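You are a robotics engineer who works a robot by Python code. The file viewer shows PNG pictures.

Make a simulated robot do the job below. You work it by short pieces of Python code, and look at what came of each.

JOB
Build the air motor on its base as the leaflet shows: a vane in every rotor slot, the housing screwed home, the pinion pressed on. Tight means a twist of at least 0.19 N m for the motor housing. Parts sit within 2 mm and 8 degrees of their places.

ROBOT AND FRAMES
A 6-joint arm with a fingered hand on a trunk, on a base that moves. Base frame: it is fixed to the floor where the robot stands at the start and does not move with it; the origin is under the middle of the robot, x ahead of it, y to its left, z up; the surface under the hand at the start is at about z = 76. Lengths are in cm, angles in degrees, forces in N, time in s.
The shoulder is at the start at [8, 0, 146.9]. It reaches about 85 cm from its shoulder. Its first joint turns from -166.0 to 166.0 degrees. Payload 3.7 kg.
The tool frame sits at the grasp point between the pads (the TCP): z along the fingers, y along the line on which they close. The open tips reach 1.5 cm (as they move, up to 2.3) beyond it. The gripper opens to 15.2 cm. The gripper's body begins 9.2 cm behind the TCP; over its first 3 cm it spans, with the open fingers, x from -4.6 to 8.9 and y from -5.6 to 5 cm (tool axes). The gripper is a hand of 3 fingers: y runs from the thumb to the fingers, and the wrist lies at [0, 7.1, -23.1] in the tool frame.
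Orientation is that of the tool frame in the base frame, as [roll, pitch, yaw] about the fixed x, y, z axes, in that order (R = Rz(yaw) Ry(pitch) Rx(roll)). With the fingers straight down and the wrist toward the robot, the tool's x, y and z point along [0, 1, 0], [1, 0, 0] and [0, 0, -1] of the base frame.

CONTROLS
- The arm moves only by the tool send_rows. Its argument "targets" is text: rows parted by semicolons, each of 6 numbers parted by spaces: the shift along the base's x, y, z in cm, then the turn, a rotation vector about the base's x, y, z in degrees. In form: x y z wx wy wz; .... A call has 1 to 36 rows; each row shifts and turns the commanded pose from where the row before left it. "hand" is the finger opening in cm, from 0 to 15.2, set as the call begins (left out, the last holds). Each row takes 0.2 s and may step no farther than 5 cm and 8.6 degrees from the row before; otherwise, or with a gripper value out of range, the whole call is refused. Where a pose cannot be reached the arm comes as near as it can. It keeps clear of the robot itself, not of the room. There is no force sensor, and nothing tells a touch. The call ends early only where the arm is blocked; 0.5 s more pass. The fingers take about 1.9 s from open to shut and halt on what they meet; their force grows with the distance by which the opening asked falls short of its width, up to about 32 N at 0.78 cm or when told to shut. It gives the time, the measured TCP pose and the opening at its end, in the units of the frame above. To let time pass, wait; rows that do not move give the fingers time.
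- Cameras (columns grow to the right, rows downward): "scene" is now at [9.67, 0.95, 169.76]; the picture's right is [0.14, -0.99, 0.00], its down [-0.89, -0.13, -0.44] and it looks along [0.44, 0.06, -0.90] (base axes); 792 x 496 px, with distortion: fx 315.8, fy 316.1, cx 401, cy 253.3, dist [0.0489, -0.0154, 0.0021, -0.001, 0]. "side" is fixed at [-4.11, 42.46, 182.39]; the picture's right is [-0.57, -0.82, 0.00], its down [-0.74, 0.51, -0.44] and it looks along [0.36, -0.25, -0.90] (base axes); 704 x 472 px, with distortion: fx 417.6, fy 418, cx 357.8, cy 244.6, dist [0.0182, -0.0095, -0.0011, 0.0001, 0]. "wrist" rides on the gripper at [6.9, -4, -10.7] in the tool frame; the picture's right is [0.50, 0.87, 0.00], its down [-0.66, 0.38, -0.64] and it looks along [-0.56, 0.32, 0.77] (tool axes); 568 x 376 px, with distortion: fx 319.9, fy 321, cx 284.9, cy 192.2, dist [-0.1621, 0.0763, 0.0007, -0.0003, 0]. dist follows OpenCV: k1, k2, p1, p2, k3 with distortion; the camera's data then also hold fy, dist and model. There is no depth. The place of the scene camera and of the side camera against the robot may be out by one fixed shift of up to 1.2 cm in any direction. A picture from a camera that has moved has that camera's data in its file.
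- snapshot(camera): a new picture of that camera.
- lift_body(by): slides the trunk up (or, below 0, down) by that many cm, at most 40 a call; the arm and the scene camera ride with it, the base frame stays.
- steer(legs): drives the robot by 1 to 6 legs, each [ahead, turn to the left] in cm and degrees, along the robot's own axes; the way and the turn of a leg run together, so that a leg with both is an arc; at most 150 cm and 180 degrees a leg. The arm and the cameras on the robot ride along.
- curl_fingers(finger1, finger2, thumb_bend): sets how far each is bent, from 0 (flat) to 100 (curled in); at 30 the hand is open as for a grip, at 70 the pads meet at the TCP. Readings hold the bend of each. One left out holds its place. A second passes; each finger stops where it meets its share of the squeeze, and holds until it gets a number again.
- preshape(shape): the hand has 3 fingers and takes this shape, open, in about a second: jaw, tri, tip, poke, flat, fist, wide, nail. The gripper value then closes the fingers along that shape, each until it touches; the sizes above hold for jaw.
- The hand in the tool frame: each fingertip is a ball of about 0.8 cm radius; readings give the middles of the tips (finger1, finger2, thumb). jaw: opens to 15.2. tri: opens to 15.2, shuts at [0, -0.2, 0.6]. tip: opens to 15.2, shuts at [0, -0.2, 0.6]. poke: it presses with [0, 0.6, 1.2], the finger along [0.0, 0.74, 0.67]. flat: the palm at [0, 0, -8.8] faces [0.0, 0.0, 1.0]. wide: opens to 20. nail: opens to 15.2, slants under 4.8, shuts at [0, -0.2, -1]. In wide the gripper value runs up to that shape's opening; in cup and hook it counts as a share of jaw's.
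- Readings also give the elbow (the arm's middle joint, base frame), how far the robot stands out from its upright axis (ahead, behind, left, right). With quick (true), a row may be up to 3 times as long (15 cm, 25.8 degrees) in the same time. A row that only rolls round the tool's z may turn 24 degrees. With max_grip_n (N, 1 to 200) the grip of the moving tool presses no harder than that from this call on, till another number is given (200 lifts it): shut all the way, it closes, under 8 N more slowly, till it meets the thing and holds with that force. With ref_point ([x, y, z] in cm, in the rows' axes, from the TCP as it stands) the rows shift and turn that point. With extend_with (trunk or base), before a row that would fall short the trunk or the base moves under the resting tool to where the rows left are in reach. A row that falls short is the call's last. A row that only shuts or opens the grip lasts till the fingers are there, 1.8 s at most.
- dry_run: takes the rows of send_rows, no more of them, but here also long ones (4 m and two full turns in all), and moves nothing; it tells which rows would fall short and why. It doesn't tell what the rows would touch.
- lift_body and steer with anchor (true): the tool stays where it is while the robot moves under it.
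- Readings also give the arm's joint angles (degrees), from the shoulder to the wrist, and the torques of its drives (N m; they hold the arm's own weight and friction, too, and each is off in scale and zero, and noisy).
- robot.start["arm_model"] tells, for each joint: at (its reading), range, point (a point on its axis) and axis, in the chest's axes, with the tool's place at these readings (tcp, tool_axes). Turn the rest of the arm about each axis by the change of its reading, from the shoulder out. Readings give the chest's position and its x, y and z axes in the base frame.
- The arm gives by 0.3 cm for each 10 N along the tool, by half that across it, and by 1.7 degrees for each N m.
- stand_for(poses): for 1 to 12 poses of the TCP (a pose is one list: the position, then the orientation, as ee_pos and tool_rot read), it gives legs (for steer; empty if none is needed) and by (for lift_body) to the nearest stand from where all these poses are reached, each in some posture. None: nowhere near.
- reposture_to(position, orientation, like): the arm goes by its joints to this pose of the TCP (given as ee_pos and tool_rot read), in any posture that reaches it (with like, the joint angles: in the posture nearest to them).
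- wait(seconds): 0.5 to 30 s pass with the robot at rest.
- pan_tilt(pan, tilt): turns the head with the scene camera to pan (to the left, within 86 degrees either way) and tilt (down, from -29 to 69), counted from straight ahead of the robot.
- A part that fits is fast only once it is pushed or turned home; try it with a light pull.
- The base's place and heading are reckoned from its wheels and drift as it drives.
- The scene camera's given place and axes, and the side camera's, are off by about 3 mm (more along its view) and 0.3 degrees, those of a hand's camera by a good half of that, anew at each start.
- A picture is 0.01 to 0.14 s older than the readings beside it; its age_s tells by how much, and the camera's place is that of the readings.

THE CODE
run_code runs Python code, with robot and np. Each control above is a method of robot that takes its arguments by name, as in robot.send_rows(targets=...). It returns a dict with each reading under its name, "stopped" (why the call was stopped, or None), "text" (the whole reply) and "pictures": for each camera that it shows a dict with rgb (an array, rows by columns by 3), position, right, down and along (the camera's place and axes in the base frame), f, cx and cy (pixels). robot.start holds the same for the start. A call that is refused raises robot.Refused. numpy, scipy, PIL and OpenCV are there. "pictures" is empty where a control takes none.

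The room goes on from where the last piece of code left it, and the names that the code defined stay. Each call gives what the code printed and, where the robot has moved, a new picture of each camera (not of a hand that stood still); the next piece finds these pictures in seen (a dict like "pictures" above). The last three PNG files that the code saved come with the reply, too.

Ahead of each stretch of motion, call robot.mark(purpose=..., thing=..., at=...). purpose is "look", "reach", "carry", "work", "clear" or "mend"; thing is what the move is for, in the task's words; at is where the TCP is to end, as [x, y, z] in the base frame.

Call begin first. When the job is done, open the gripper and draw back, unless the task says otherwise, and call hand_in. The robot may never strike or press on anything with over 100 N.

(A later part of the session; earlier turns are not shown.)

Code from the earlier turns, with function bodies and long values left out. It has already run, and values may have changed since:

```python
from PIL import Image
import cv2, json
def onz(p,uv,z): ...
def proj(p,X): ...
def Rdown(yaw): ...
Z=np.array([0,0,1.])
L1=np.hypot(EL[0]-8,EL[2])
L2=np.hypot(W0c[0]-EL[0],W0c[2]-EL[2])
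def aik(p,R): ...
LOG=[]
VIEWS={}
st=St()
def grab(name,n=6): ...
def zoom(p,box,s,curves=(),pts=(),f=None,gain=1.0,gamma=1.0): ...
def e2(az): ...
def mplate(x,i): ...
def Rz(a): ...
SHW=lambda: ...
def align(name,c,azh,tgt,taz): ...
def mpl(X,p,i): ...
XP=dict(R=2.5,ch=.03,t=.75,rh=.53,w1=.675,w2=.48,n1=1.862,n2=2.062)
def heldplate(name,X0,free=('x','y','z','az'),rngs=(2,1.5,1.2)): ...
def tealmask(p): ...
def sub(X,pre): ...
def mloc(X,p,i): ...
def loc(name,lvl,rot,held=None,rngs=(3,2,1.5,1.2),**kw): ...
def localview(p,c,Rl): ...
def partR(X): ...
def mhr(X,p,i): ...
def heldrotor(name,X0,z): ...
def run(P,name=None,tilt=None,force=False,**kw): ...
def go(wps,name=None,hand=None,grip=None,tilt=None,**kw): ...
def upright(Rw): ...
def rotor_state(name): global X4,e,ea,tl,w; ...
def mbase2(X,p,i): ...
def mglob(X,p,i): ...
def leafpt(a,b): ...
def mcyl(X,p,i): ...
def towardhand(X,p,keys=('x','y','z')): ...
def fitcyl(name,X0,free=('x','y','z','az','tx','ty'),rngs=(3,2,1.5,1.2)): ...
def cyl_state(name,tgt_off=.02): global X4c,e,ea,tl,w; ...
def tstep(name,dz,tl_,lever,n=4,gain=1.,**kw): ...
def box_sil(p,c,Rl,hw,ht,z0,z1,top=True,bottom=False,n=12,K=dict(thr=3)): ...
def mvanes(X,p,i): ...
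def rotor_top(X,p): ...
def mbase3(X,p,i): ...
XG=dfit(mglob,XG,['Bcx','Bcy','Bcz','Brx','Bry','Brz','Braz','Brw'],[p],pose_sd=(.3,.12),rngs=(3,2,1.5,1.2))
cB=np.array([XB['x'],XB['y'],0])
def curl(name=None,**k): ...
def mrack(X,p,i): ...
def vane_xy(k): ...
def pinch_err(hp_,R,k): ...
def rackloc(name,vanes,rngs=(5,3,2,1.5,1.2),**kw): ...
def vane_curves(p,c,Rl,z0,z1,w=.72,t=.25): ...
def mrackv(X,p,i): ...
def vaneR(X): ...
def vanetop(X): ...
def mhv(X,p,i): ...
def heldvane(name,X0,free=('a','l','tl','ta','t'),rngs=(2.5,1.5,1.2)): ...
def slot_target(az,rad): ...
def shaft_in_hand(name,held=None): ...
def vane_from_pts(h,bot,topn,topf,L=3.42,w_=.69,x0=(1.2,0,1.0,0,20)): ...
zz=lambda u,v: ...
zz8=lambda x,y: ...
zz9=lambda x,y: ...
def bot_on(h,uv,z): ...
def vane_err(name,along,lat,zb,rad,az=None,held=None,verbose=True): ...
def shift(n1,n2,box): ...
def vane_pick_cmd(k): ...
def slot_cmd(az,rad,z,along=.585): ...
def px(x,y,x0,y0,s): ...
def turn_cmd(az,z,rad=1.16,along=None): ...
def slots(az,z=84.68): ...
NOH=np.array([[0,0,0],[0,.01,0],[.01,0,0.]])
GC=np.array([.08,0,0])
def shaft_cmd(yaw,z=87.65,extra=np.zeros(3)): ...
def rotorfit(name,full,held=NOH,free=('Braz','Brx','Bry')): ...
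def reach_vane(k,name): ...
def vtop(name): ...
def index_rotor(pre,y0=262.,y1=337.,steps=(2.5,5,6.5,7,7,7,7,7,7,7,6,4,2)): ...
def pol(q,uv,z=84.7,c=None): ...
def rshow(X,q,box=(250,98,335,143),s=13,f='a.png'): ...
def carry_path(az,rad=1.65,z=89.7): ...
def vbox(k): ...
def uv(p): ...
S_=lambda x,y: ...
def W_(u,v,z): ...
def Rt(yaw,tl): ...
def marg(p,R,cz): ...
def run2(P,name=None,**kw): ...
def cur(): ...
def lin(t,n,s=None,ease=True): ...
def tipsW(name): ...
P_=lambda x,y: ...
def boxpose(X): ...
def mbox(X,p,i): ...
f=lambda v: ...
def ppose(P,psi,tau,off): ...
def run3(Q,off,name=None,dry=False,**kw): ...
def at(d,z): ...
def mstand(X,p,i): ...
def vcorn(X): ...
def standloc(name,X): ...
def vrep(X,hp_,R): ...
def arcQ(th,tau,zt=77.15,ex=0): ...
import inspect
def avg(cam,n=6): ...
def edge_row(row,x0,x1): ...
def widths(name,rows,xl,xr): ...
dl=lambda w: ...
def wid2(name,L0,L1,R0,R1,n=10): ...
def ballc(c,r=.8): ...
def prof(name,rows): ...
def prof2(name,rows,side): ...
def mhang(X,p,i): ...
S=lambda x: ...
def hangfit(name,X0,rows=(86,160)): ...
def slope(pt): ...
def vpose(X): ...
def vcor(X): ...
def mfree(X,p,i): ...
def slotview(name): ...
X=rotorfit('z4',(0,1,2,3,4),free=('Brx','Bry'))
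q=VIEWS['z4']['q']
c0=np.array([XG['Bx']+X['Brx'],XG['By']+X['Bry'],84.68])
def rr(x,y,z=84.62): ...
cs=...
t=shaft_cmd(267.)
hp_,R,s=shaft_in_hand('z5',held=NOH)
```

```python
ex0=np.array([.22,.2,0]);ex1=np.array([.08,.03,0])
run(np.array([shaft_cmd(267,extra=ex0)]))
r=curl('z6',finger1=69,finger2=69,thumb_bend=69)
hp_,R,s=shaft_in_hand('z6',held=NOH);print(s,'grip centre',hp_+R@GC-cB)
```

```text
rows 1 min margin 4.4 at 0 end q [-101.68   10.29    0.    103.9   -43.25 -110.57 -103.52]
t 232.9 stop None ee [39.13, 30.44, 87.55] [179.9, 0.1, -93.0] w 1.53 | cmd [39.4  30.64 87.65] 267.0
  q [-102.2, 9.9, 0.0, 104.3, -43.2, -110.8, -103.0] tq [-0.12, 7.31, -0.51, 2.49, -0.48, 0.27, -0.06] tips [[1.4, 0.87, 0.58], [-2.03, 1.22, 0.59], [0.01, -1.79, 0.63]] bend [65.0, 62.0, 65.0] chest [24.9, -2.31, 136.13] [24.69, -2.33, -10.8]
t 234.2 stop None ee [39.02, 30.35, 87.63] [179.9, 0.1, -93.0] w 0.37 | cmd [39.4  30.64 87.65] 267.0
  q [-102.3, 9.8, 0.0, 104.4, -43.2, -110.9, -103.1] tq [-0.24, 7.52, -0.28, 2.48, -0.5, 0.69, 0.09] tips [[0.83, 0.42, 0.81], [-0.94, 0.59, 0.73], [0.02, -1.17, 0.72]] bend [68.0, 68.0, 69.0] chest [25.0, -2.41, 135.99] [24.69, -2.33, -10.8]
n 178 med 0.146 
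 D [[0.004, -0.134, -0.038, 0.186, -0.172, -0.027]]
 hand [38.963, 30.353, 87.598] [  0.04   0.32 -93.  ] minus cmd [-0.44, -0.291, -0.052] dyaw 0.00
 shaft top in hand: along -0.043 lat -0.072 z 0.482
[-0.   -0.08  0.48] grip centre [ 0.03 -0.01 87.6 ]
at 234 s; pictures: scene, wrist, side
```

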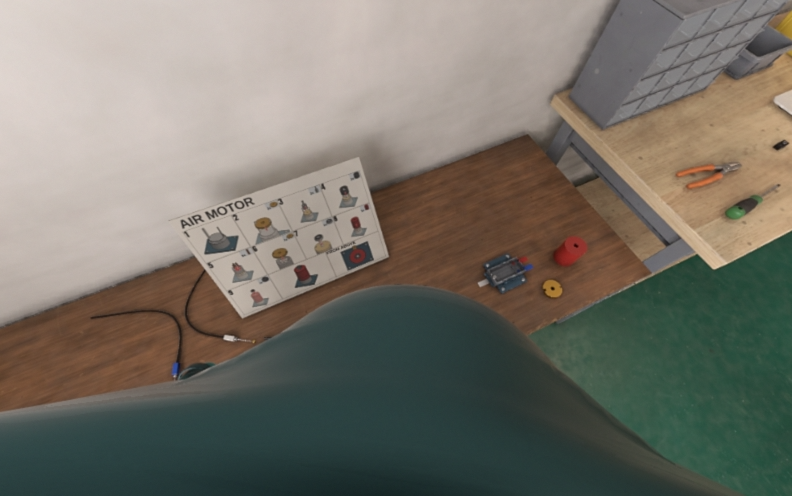

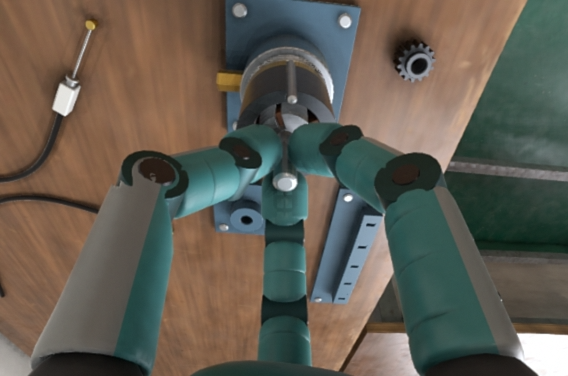

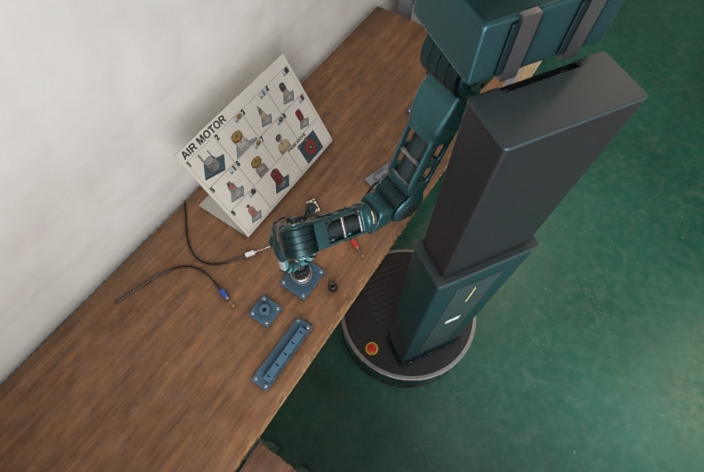

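```python
robot.mark(purpose='work',thing='rotor (turn it so the bore seats vane 4)',at=shaft_cmd(335)[:3].round(1).tolist())
f=np.cumsum((2.5,5,6.5,7,7,7,7,7,7,6,4,2));f=f/f[-1]
r=run(np.array([shaft_cmd(267+68*k,extra=ex0*(1-k)+np.array([.1,.03,0])*k) for k in f]),'z7')
hp_,R,s=shaft_in_hand('z7',held=NOH);print(s,'grip centre',hp_+R@GC-cB)
a=zoom(VIEWS['z6'],(250,90,320,200),7,gain=1.6,gamma=.75);b=zoom(VIEWS['z7'],(250,90,320,200),7,gain=1.6,gamma=.75)
Image.fromarray(np.hstack([a,b])).save('/tmp/a.png')
```

```text
rows 12 min margin 5.6 at 0 end q [ -94.17   -0.2     0.    117.39  -11.78  -78.88 -163.59]
t 236.9 stop None ee [38.92, 30.23, 87.53] [179.5, -0.3, -24.9] w 0.41 | cmd [39.21 30.53 87.65] 335.0
  q [-94.9, -0.6, 0.0, 117.2, -12.4, -78.9, -163.0] tq [-0.07, 4.59, -0.42, 3.18, -0.08, 0.81, -0.07] tips [[0.97, 0.52, 0.58], [-0.94, 0.59, 0.73], [0.05, -0.99, 0.53]] bend [68.0, 68.0, 68.0] chest [25.01, -2.38, 135.99] [24.69, -2.33, -10.8]
n 229 med 0.123 
 D [[0.095, -0.06, 0.024, 0.052, -0.041, -0.139]]
 hand [38.727, 30.266, 87.491] [ -0.4   -0.26 -25.08] minus cmd [-0.479, -0.266, -0.159] dyaw -0.08
 shaft top in hand: along 0.159 lat 0.072 z 0.590
[0.1  0.14 0.59] grip centre [-0.13 -0.05 87.49]
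at 237 s; pictures: scene, wrist, side, a.png
```

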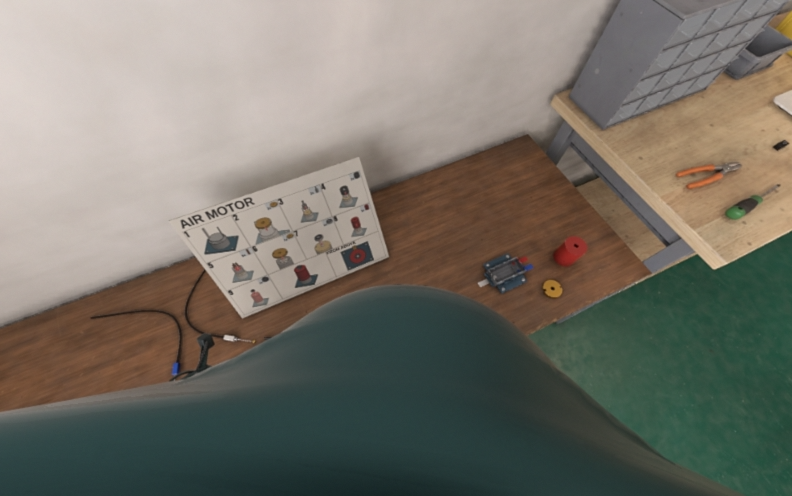

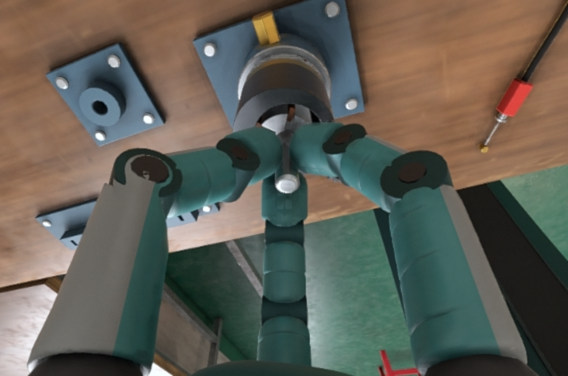

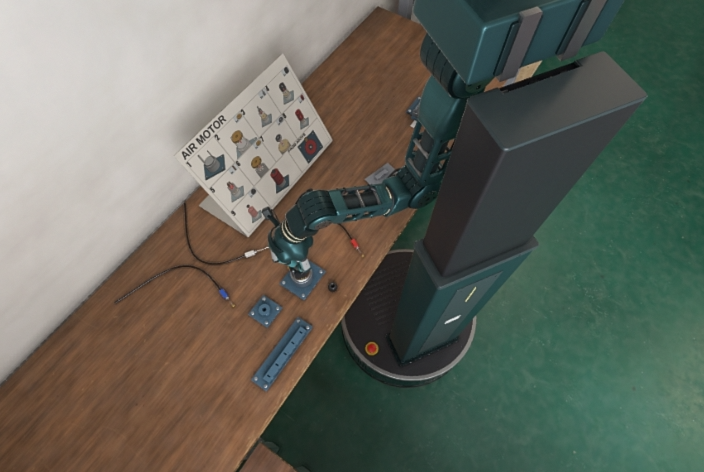

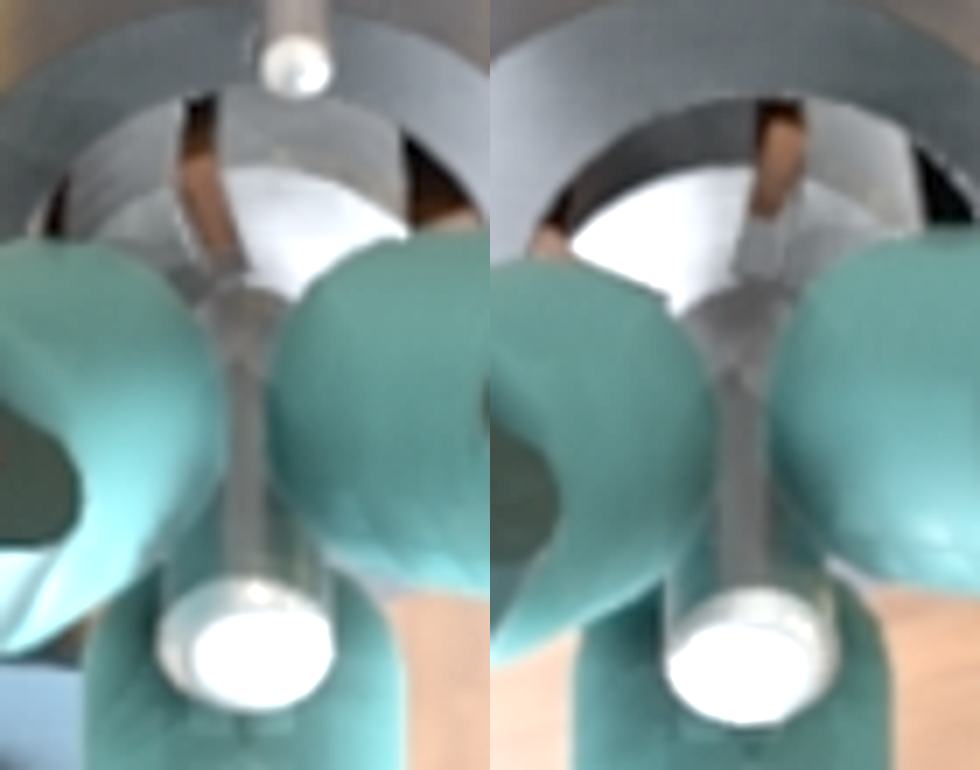

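```python
def topview(name,z=84.62,S=130,rad=2.1,gain=1.4,gamma=.75,rot=0,lines=True):
    q=VIEWS[name]['q'];n=int(2*rad*S);g=(np.arange(n)-n/2+.5)/S
    X_,Y_=np.meshgrid(g,-g);Wd=np.stack([cB[0]+X_,cB[1]+Y_,np.full_like(X_,z)],-1).reshape(-1,3)
    uv_=proj(q,Wd).reshape(n,n,2).astype(np.float32)
    im=cv2.remap(q['rgb'],uv_[...,0],uv_[...,1],cv2.INTER_CUBIC);im=np.clip(255*(im/255.*gain)**gamma,0,255).astype(np.uint8).copy()
    if lines:
        for r_,col in((.62,(0,255,0)),(1.41,(0,255,255))): cv2.circle(im,(n//2,n//2),int(r_*S),col,1,cv2.LINE_AA)
    cv2.putText(im,name,(5,20),0,.7,(255,255,0),2);return im
names=[k for k in VIEWS if k[0] in 'vwxyz' and 'q' in VIEWS[k] and np.linalg.norm(np.array(VIEWS[k]['cmd'][0])[:2]-cB[:2])<3]
print(names)
Image.fromarray(np.vstack([np.hstack([topview(n) for n in('z4','z5')]),np.hstack([topview(n) for n in('z6','z7')])])).save('/tmp/a.png')
```

```text
['v5', 'v6', 'v7', 'v8', 'v9', 'v10', 'v11', 'v12', 'v13', 'w4', 'w5', 'w6', 'w7', 'w8', 'w9', 'w10', 'w11', 'w12', 'w13', 'w14', 'x4', 'x5', 'x6', 'x7', 'x8a', 'x8c', 'x9', 'y4', 'y5', 'y6', 'y7', 'y8a', 'y8c', 'z1', 'z2', 'z3', 'z4', 'z5', 'z6', 'z7']
at 237 s; pictures: a.png
```

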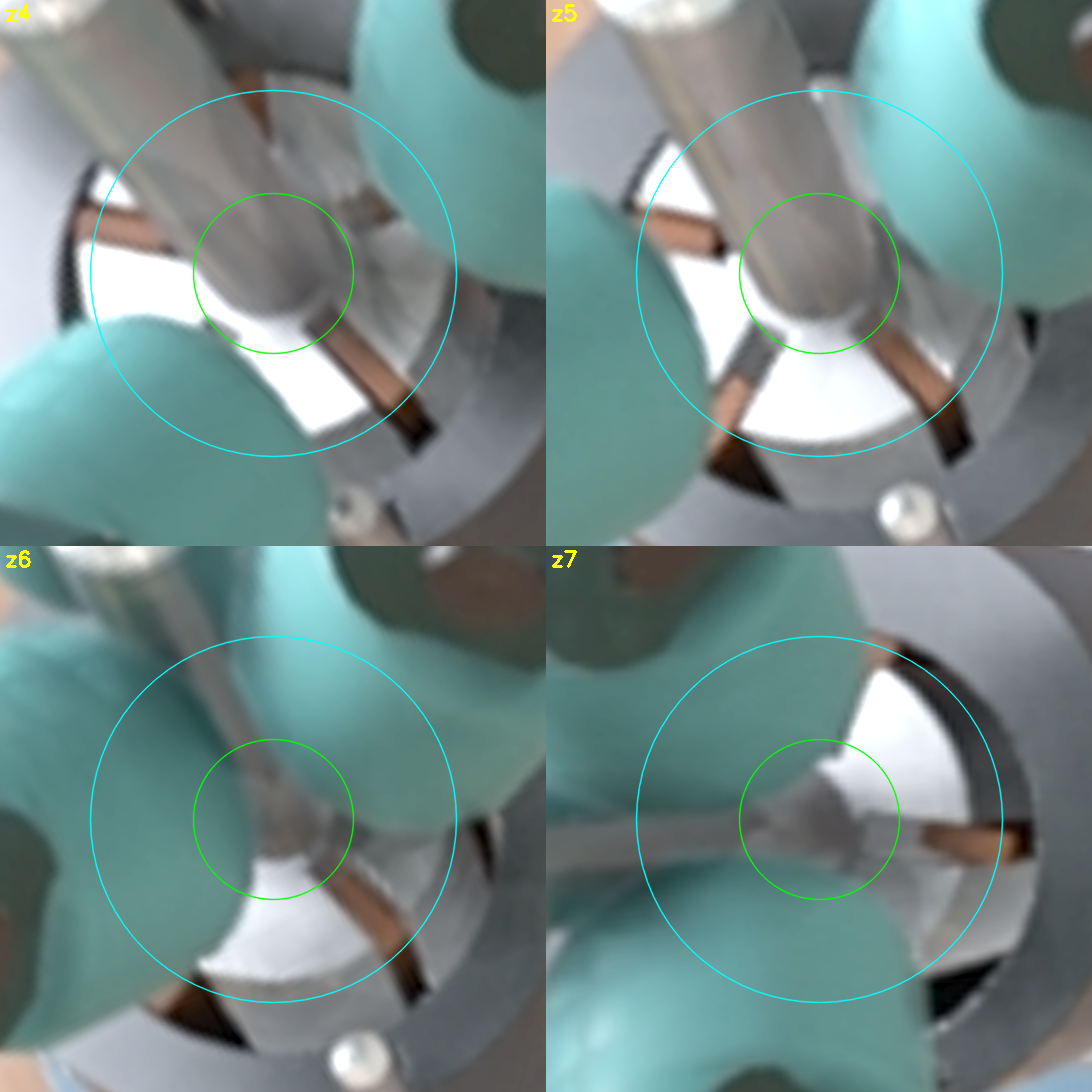

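```python
robot.mark(purpose='mend',thing='rotor (turn back so the vanes sit in)',at=shaft_cmd(295)[:3].round(1).tolist())
f=np.cumsum((1.5,3,4.5,5,5,5,5,5,3.5,2));f=f/f[-1]
exa=np.array([.1,.03,0]);exb=np.array([.2,.1,0])
r=run(np.array([shaft_cmd(335-40*k,extra=exa+(exb-exa)*min(1,3*k)) for k in f]),'z8')
hp_,R,s=shaft_in_hand('z8',held=NOH);print(s,'grip centre',hp_+R@GC-cB)
Image.fromarray(np.hstack([topview(n,84.75) for n in('z7','z8')])).save('/tmp/a.png')
```

```text
rows 10 min margin 10.1 at 0 end q [-100.87    5.02    0.    111.17  -35.76  -95.34 -125.33]
t 239.4 stop None ee [39.08, 30.4, 87.55] [179.9, 0.0, -65.0] w 0.4 | cmd [39.34 30.58 87.65] 295.0
  q [-101.3, 4.5, 0.0, 111.3, -35.7, -95.4, -124.7] tq [-0.37, 6.96, -0.48, 3.01, -0.7, 0.45, -0.02] tips [[0.97, 0.52, 0.58], [-0.94, 0.59, 0.73], [0.05, -0.99, 0.53]] bend [68.0, 68.0, 68.0] chest [25.0, -2.36, 135.98] [24.69, -2.33, -10.8]
n 154 med 0.145 
 D [[-0.019, 0.004, -0.039, 0.137, -0.001, 0.024]]
 hand [38.877, 30.357, 87.53] [ -0.15   0.23 -65.15] minus cmd [-0.468, -0.223, -0.12] dyaw -0.15
 shaft top in hand: along -0.001 lat 0.000 z 0.550
[-0.   -0.    0.55] grip centre [-0.02  0.   87.53]
at 239 s; pictures: scene, wrist, side, a.png
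```

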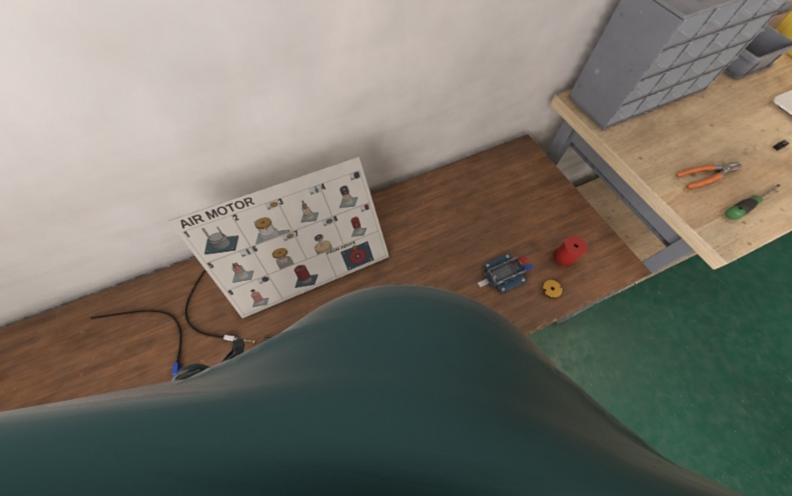

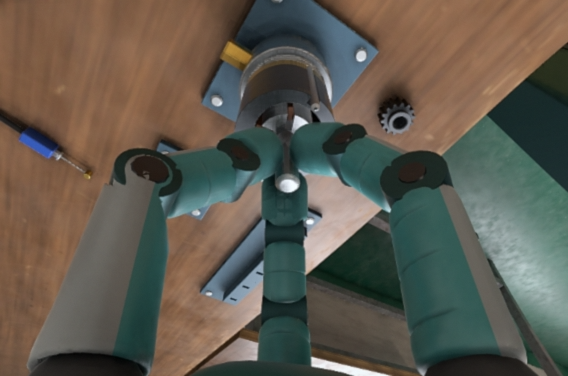

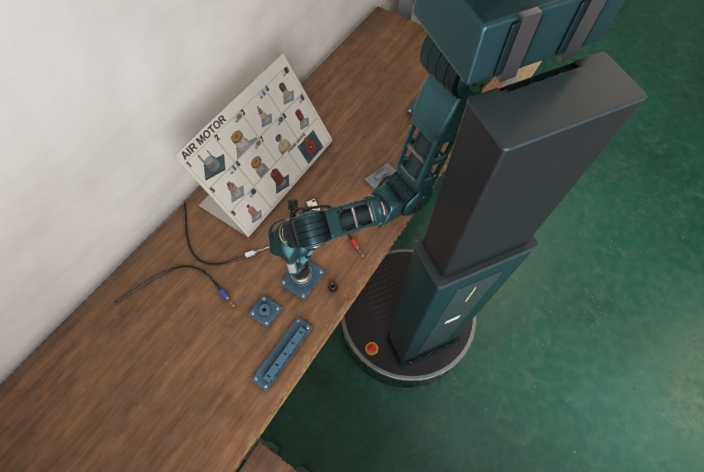

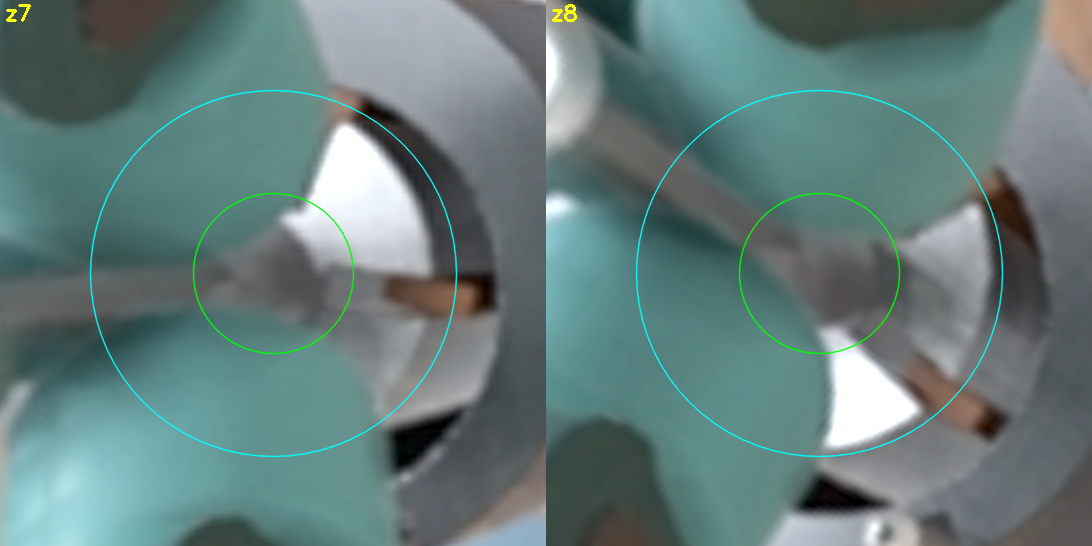

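```python
nm=['v11','v12','v13','w7','w8','w9','w10','w11','w12','w13','w14','x7','x8a','x8c','x9','y7','y8a','y8c']
ims=[topview(n,84.75,S=80,rad=2.0) for n in nm]
Image.fromarray(np.vstack([np.hstack(ims[i:i+5]+[np.zeros_like(ims[0])]*(5-len(ims[i:i+5]))) for i in range(0,len(ims),5)])).save('/tmp/a.png')
print([k for k in VIEWS][-95:])
```

```text
['v12', 'v13', 'v14', 'w1', 'w2', 'w3', 'w3b', 'w4', 'w5', 'w6', 'w7', 'w8', 'w8b', 'w9', 'w10', 'w11', 'w12', 'w13', 'w14', 'x1', 'x2', 'x3', 'x4', 'x5', 'x6', 'x7', 'x8a', 'x8b', 'x8c', 'x9', 'y1', 'y3', 'y3b', 'y3c', 'y4', 'y5', 'y6', 'y7', 'y8a', 'y8b', 'y8c', 'y8d', 'z1', 'z2', 'z3', 'z4', 'z5', 'z6', 'z7', 'u1', 'u2', 'u3', 'u4', 'u4b', 'm1', 'm2', 'm3', 'm4', 'm5', 'm6', 'm6b', 'm7', 'm8', 'm9', 'm10', 'm11', 'm12', 'm13', 'm14', 'm15', 'm16', 'm17', 'm18', 'm19', 'm20', 'm21', 'm22', 'm23', 'm24', 'm25', 'm26', 'm27', 'm28', 'm29', 'm30', 'm31', 'm32', 'm33', 'm34', 'm35', 'm36', 'm37', 'm38', 'm39', 'z8']
at 239 s; pictures: a.png
```

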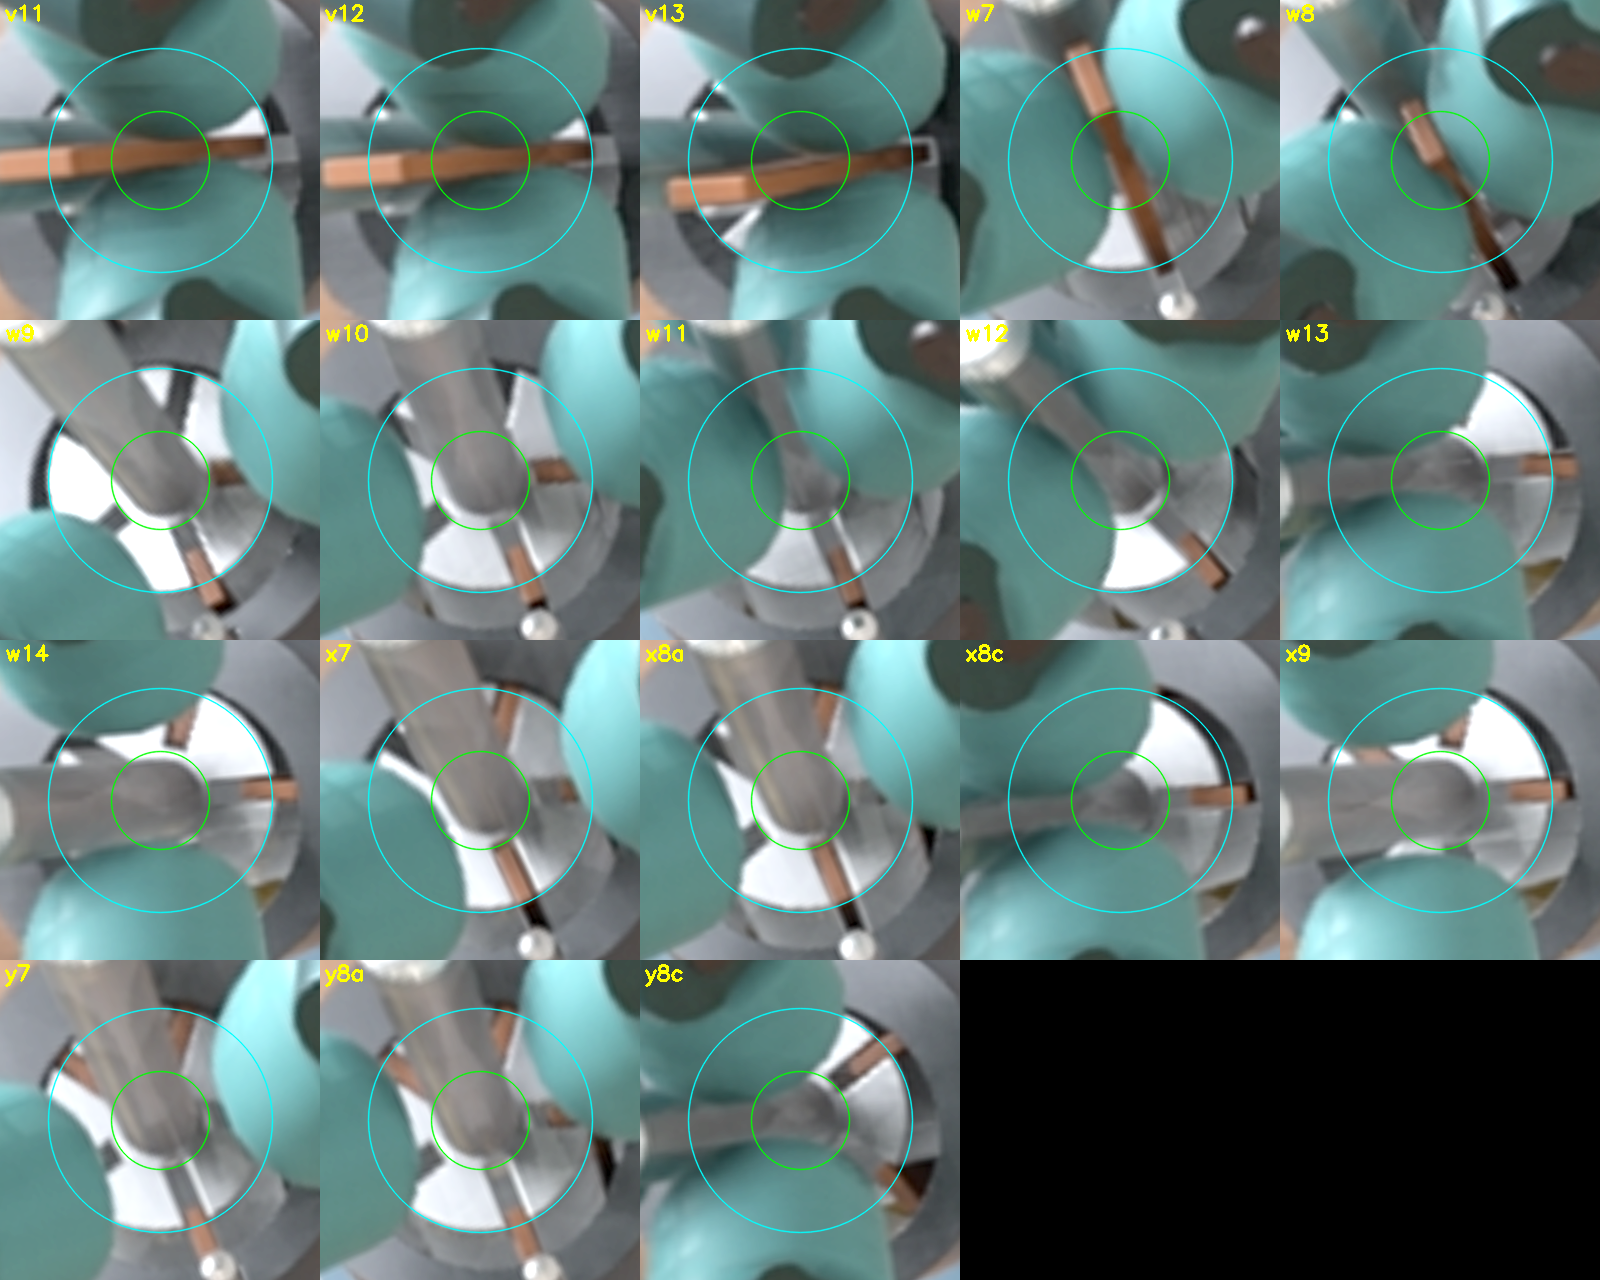

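```python
def tv2(name,z):
    im=topview(name,z,S=230,rad=2.1,lines=False);n=im.shape[0]
    for r_ in(.62,1.0,1.41,1.6,1.8): cv2.circle(im,(n//2,n//2),int(r_*230),(0,255,255),1,cv2.LINE_AA)
    b=.215*e2(-68)[0];cv2.circle(im,(int(n/2+b[0]*230),int(n/2-b[1]*230)),int(1.65*230),(255,0,255),1,cv2.LINE_AA);return im
Image.fromarray(tv2('z8',84.8)).save('/tmp/a.png')
zoom(VIEWS['z8'],(255,92,320,140),15,f='/tmp/b.png',gain=1.5,gamma=.75)
```

```text
at 239 s; pictures: a.png, b.png
```

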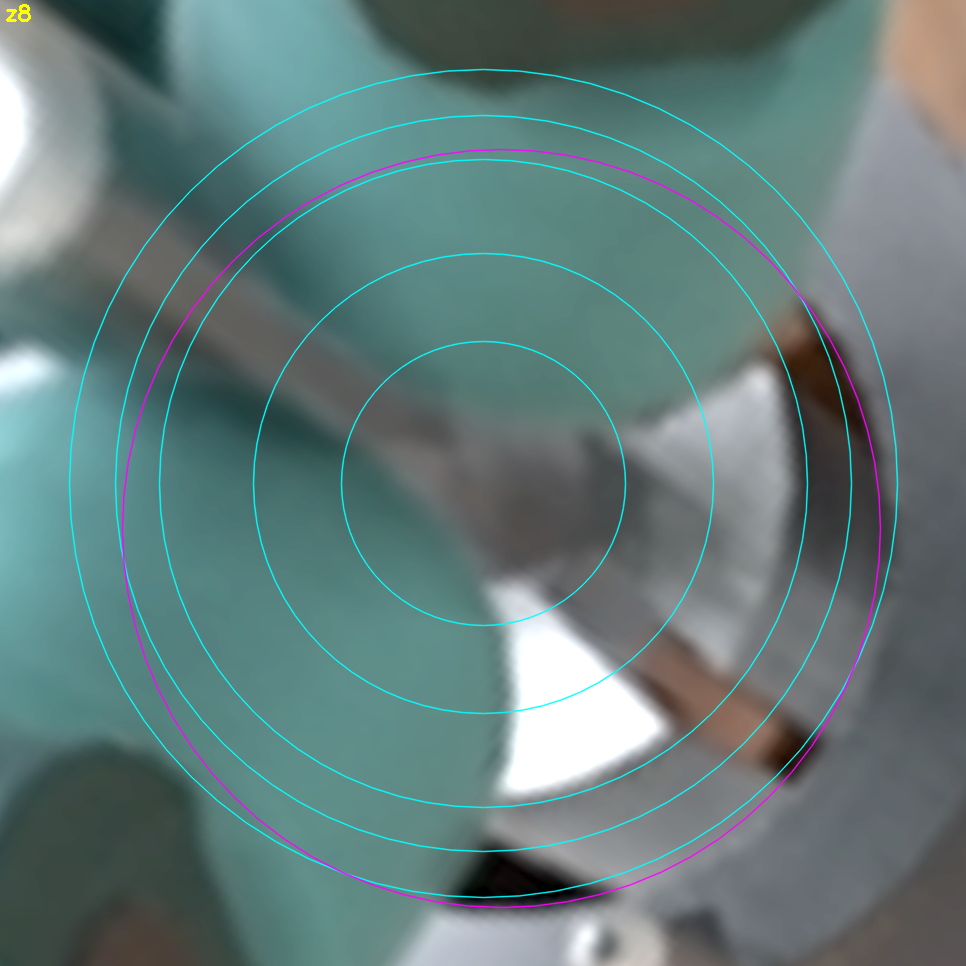

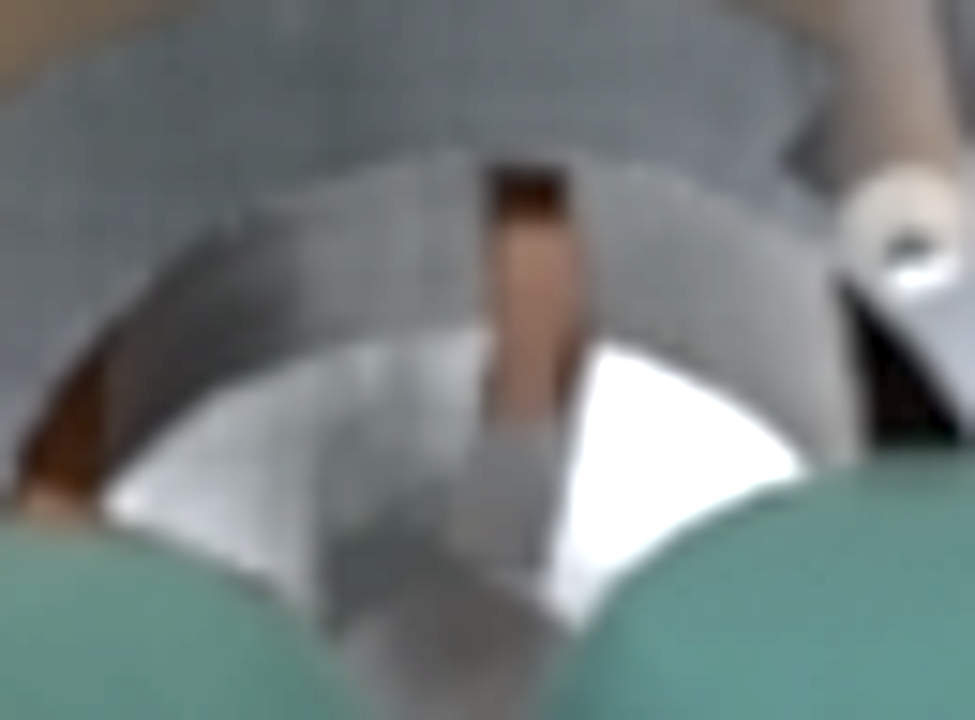

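```python
def ikw(p,R,cx,cy,hd,cz):
    C=Rz(hd);return aik(C.T@(np.array(p)-[cx,cy,cz]),C.T@R)
def yawrange(p,cx,cy,hd,cz,mm=3):
    ys=np.arange(0,360,3.);res=[ikw(p,Rdown(y),cx,cy,hd,cz) for y in ys];ok=np.array([m>mm for q_,m in res]);n=len(ys);best=(0,0)
    for i in range(n):
        if ok[i]:
            k=0
            while k<n-1 and ok[(i+k+1)%n] and np.abs(res[(i+k+1)%n][0]-res[(i+k)%n][0]).max()<25: k+=1
            if k>best[0]: best=(k,i)
    return best[0]*3,ys[best[1]]
for dz in(30,36,42,48,54,60,66):
    print(dz,[(r_,yawrange([8+r_,0,85],0,0,0,85+dz)[0]) for r_ in(32,36,40,44,48,52,56,60)])
```

```text
30 [(32, 0), (36, 0), (40, 0), (44, 15), (48, 36), (52, 54), (56, 72), (60, 72)]
36 [(32, 12), (36, 24), (40, 36), (44, 48), (48, 57), (52, 69), (56, 99), (60, 63)]
42 [(32, 48), (36, 54), (40, 60), (44, 66), (48, 78), (52, 93), (56, 84), (60, 54)]
48 [(32, 66), (36, 72), (40, 75), (44, 84), (48, 96), (52, 99), (56, 66), (60, 30)]
54 [(32, 87), (36, 90), (40, 99), (44, 114), (48, 108), (52, 75), (56, 39), (60, 0)]
60 [(32, 108), (36, 117), (40, 342), (44, 108), (48, 72), (52, 42), (56, 0), (60, 0)]
66 [(32, 348), (36, 144), (40, 96), (44, 66), (48, 27), (52, 0), (56, 0), (60, 0)]
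at 239 s; pictures: none, as the robot has not moved
```

```python
def minmarg(r_,dz):
    res=[ikw([8+r_,0,85],Rdown(y),0,0,0,85+dz) for y in np.arange(0,360,4.)]
    if any(q_ is None for q_,m in res): return None
    q_=np.array([a for a,m in res]);return q_[:,5].min().round(0),q_[:,3].min().round(0),np.abs(q_[:,4]).max().round(0),q_[:,5].max().round(0)
for dz in(52,54,56,58,60,62,64,66):
    print(dz,[(r_,[int(x) for x in minmarg(r_,dz)]) for r_ in range(30,50,2) if minmarg(r_,dz) is not None and minmarg(r_,dz)[0]>-117])
print(L1,L2)
pB=np.array([62.0,-46.6,77.55]);pH=np.array([71.6,-52.5,82.]);pBr=np.array([46.4,1.4,77.5]);pP=np.array([32,25.2,77.5])
print([np.round(uv(a),1) for a in(pB,pH,pBr,pP,cB)])
```

```text
52 [(46, [-116, 24, 40, -64])]
54 []
56 []
58 [(42, [-111, 28, 40, -54])]
60 [(40, [-111, 33, 40, -50])]
62 [(36, [-115, 48, 40, -47]), (38, [-110, 36, 40, -47])]
64 [(32, [-116, 56, 40, -43]), (34, [-112, 48, 41, -43]), (36, [-108, 37, 41, -43])]
66 [(30, [-112, 56, 41, -38]), (32, [-109, 48, 41, -39]), (34, [-105, 37, 41, -38])]
34.30494133503219 26.40318352017423
[array([ 40. , -66.4]), array([ 46.7, -75.5]), array([ 43.5, -16.1]), array([39.1, 11.4]), array([47.4, 13.5])]
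at 239 s; pictures: none, as the robot has not moved
```

```python
for i,l in enumerate(LOG[:32]):
    r=l[3];print(i,l[0],np.round(l[1],2),round(l[2],1),r['ee_pos'],r['gripper_width'],r.get('shape'),r['fingertips'],r['joint torques'][1],r['joint torques'][3])
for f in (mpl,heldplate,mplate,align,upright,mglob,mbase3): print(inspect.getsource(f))
print(XP);print({k:(round(float(v),3) if np.isscalar(v) else v) for k,v in XG.items()})
```

```text
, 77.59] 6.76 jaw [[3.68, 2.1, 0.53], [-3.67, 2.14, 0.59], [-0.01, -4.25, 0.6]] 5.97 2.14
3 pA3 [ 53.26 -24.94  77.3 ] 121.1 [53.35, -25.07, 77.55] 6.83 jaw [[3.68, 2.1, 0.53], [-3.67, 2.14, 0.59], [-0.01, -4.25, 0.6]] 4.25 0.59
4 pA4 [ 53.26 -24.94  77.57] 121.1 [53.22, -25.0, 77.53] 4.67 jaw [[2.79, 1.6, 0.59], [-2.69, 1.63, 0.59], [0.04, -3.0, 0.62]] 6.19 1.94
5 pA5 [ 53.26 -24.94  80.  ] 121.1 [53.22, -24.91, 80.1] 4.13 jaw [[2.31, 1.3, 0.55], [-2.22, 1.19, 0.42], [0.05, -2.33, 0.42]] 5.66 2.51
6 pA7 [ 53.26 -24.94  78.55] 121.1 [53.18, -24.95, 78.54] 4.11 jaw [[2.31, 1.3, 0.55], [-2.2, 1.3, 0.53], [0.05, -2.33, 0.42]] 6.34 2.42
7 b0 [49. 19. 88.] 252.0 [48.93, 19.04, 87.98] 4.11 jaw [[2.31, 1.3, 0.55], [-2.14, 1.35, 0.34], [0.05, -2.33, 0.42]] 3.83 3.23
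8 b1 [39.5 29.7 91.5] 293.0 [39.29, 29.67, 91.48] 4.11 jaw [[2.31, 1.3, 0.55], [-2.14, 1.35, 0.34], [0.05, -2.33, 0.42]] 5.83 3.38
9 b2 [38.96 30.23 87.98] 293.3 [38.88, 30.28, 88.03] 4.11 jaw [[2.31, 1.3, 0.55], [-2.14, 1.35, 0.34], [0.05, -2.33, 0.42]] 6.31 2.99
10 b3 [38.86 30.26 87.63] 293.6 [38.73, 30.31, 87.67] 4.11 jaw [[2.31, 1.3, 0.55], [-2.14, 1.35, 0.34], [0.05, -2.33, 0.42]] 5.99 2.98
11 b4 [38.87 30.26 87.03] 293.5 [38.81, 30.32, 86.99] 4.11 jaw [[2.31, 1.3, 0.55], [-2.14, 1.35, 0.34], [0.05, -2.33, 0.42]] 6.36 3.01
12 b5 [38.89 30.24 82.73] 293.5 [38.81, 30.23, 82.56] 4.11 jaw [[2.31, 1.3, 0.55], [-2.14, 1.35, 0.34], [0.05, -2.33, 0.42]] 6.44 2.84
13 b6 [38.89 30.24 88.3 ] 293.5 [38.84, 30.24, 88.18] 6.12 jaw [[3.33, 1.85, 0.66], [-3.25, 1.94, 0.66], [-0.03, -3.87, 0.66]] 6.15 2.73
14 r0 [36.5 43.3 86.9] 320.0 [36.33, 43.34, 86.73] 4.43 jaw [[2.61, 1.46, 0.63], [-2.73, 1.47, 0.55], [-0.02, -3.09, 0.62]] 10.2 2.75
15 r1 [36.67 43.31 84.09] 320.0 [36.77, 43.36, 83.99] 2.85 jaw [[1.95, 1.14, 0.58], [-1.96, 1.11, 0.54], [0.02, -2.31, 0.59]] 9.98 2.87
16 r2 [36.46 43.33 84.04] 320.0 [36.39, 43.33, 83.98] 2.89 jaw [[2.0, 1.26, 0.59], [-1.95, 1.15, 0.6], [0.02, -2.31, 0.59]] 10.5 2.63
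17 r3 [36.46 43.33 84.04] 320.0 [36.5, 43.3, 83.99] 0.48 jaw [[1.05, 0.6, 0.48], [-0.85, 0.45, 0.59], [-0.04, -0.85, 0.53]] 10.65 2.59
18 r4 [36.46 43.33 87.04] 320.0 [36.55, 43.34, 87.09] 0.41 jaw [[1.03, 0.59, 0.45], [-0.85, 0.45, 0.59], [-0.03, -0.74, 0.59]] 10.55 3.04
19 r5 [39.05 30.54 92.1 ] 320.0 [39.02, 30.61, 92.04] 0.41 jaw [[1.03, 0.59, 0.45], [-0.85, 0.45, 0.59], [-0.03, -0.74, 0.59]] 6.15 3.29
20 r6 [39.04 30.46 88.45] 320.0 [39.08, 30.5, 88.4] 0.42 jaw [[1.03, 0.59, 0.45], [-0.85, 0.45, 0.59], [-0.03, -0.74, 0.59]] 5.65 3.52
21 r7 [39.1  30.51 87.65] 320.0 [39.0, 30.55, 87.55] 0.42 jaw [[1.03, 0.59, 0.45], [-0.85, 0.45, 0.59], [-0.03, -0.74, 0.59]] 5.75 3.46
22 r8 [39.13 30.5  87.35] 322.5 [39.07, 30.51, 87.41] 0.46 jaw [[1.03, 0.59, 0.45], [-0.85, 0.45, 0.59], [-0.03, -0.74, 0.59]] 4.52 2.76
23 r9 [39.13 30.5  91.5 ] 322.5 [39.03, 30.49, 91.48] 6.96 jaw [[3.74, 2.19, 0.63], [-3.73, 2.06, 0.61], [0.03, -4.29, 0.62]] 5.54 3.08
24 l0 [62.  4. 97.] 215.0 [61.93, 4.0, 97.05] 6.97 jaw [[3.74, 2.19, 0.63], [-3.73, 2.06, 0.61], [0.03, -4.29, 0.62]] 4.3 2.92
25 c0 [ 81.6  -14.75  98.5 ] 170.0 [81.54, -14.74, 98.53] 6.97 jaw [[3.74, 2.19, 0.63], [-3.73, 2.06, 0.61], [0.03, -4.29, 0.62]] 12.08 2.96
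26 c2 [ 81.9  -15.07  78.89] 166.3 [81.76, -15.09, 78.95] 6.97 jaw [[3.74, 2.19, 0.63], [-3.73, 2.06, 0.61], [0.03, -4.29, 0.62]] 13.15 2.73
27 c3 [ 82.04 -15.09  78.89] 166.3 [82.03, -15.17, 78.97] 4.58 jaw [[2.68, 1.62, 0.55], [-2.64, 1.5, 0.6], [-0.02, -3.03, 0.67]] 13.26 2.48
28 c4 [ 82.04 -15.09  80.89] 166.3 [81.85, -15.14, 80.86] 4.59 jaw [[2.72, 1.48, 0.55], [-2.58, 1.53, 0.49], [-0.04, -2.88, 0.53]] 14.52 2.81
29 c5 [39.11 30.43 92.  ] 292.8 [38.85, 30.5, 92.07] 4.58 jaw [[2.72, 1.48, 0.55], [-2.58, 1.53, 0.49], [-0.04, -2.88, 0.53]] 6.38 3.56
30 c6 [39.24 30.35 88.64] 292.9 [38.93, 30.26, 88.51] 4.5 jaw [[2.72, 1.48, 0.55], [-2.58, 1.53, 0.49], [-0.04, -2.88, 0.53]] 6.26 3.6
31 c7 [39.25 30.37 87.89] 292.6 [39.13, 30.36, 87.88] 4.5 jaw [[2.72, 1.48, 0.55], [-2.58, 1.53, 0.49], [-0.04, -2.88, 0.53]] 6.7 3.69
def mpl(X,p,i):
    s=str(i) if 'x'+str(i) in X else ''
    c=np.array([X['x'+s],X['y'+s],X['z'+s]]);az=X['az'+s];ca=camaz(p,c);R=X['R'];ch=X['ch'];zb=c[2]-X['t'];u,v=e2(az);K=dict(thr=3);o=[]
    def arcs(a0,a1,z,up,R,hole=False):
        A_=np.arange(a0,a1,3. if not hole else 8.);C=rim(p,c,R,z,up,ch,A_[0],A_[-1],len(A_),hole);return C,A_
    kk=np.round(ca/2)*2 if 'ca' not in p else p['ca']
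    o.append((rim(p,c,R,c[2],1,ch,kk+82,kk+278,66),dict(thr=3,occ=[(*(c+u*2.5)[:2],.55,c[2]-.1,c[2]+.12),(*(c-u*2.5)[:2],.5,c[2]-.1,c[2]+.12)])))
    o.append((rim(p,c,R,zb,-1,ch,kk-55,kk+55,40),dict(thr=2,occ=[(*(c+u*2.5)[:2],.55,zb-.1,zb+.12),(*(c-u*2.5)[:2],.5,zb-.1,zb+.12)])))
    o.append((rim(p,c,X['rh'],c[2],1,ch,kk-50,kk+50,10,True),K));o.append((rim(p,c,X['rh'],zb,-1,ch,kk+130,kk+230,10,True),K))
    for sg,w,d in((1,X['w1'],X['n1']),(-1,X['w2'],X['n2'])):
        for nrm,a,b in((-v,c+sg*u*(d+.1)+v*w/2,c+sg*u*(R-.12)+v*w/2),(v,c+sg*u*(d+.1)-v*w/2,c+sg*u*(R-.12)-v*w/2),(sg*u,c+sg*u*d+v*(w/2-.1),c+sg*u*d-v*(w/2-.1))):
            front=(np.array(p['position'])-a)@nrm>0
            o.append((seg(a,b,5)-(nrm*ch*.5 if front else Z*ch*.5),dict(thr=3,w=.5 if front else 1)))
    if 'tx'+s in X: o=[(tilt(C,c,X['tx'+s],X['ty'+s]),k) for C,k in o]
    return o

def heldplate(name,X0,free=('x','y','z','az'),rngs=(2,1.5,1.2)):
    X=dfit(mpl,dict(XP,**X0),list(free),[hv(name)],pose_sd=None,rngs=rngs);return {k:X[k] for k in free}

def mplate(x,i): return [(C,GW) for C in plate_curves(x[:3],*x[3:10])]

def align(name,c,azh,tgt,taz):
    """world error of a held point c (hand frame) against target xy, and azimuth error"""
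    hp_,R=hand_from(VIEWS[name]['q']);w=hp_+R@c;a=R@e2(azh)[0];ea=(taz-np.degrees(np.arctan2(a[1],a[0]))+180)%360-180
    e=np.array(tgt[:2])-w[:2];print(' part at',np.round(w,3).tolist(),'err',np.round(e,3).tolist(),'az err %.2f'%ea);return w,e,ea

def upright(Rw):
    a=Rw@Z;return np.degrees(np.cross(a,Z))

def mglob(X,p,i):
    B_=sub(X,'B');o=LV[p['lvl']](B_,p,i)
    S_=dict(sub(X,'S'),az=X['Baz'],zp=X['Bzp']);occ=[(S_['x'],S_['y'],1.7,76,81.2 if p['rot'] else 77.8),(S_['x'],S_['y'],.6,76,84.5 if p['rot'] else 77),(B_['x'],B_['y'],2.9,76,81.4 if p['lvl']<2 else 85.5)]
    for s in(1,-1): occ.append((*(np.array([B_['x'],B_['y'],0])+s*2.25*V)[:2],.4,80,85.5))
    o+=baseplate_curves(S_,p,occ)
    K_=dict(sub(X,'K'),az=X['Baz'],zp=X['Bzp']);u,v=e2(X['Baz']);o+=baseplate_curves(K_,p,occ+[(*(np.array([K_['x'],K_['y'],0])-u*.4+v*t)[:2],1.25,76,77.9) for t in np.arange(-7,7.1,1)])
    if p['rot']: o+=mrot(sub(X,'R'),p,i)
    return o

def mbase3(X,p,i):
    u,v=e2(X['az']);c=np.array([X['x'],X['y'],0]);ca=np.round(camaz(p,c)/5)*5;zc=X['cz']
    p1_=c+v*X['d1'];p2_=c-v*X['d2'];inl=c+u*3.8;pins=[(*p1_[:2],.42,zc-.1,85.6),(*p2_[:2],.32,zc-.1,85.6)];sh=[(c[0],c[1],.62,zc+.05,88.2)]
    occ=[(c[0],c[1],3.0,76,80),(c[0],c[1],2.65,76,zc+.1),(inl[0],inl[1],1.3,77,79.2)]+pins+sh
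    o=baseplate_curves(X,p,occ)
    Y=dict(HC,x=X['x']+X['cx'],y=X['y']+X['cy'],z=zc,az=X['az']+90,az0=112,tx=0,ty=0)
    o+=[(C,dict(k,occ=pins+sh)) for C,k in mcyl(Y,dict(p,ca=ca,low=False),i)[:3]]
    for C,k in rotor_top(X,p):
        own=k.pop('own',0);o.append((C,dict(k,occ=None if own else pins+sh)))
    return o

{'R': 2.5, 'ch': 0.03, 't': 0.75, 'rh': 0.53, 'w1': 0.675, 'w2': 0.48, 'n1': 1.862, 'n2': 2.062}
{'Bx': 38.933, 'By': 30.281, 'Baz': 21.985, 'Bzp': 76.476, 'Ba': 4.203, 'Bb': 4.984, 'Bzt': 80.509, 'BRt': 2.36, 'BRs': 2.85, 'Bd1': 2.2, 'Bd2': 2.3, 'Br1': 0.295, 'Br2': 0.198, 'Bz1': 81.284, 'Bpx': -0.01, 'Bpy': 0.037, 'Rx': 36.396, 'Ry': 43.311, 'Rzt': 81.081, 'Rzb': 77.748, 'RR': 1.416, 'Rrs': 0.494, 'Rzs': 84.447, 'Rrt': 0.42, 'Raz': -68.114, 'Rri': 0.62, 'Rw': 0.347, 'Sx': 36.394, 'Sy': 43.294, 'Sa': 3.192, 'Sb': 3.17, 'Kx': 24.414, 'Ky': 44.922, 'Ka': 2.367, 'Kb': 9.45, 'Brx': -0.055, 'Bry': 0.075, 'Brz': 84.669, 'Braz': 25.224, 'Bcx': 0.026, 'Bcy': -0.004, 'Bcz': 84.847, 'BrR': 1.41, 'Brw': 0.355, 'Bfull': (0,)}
at 239 s; pictures: none, as the robot has not moved
```

```python
robot.mark(purpose='clear',thing='rotor shaft',at=[float(st.p[0]),float(st.p[1]),90.5])
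P=np.array([[*st.p[:2],st.p[2]+d,st.yaw] for d in(0,0,0,.5,1.5,2.6,3.0)])
r=run(P,None,hand=6.8,max_grip_n=12)
grab('z9',10)
X=rotorfit('z9',(0,1,2,3,4),free=('Brx','Bry','Brz'))
Image.fromarray(tv2('z9',84.68)).save('/tmp/a.png')
zoom(VIEWS['z9'],(245,95,325,185),11,f='/tmp/b.png',gain=1.2,gamma=.8)
```

```text
rows 7 min margin 14.4 at 6 end q [-100.86    6.89    0.    115.81  -36.29 -100.59 -129.2 ]
t 242.3 stop None ee [38.98, 30.36, 90.53] [180.0, 0.0, -64.9] w 6.71 | cmd [39.34 30.58 90.65] 295.0
  q [-101.3, 6.2, 0.0, 116.1, -36.3, -100.6, -128.6] tq [-0.22, 6.7, -0.67, 2.56, -0.52, 0.39, -0.06] tips [[3.61, 2.09, 0.56], [-3.6, 2.12, 0.66], [0.0, -4.24, 0.62]] bend [52.0, 52.0, 52.0] chest [25.0, -2.37, 135.99] [24.69, -2.33, -10.8]
n 333 med 0.108 Brx=0.011(0.024) Bry=0.067(0.018) Brz=84.683(0.063)
 D [[-0.062, 0.021, 0.129, 0.114, -0.002, -0.001]]
at 242 s; pictures: scene, wrist, side, a.png, b.png
```

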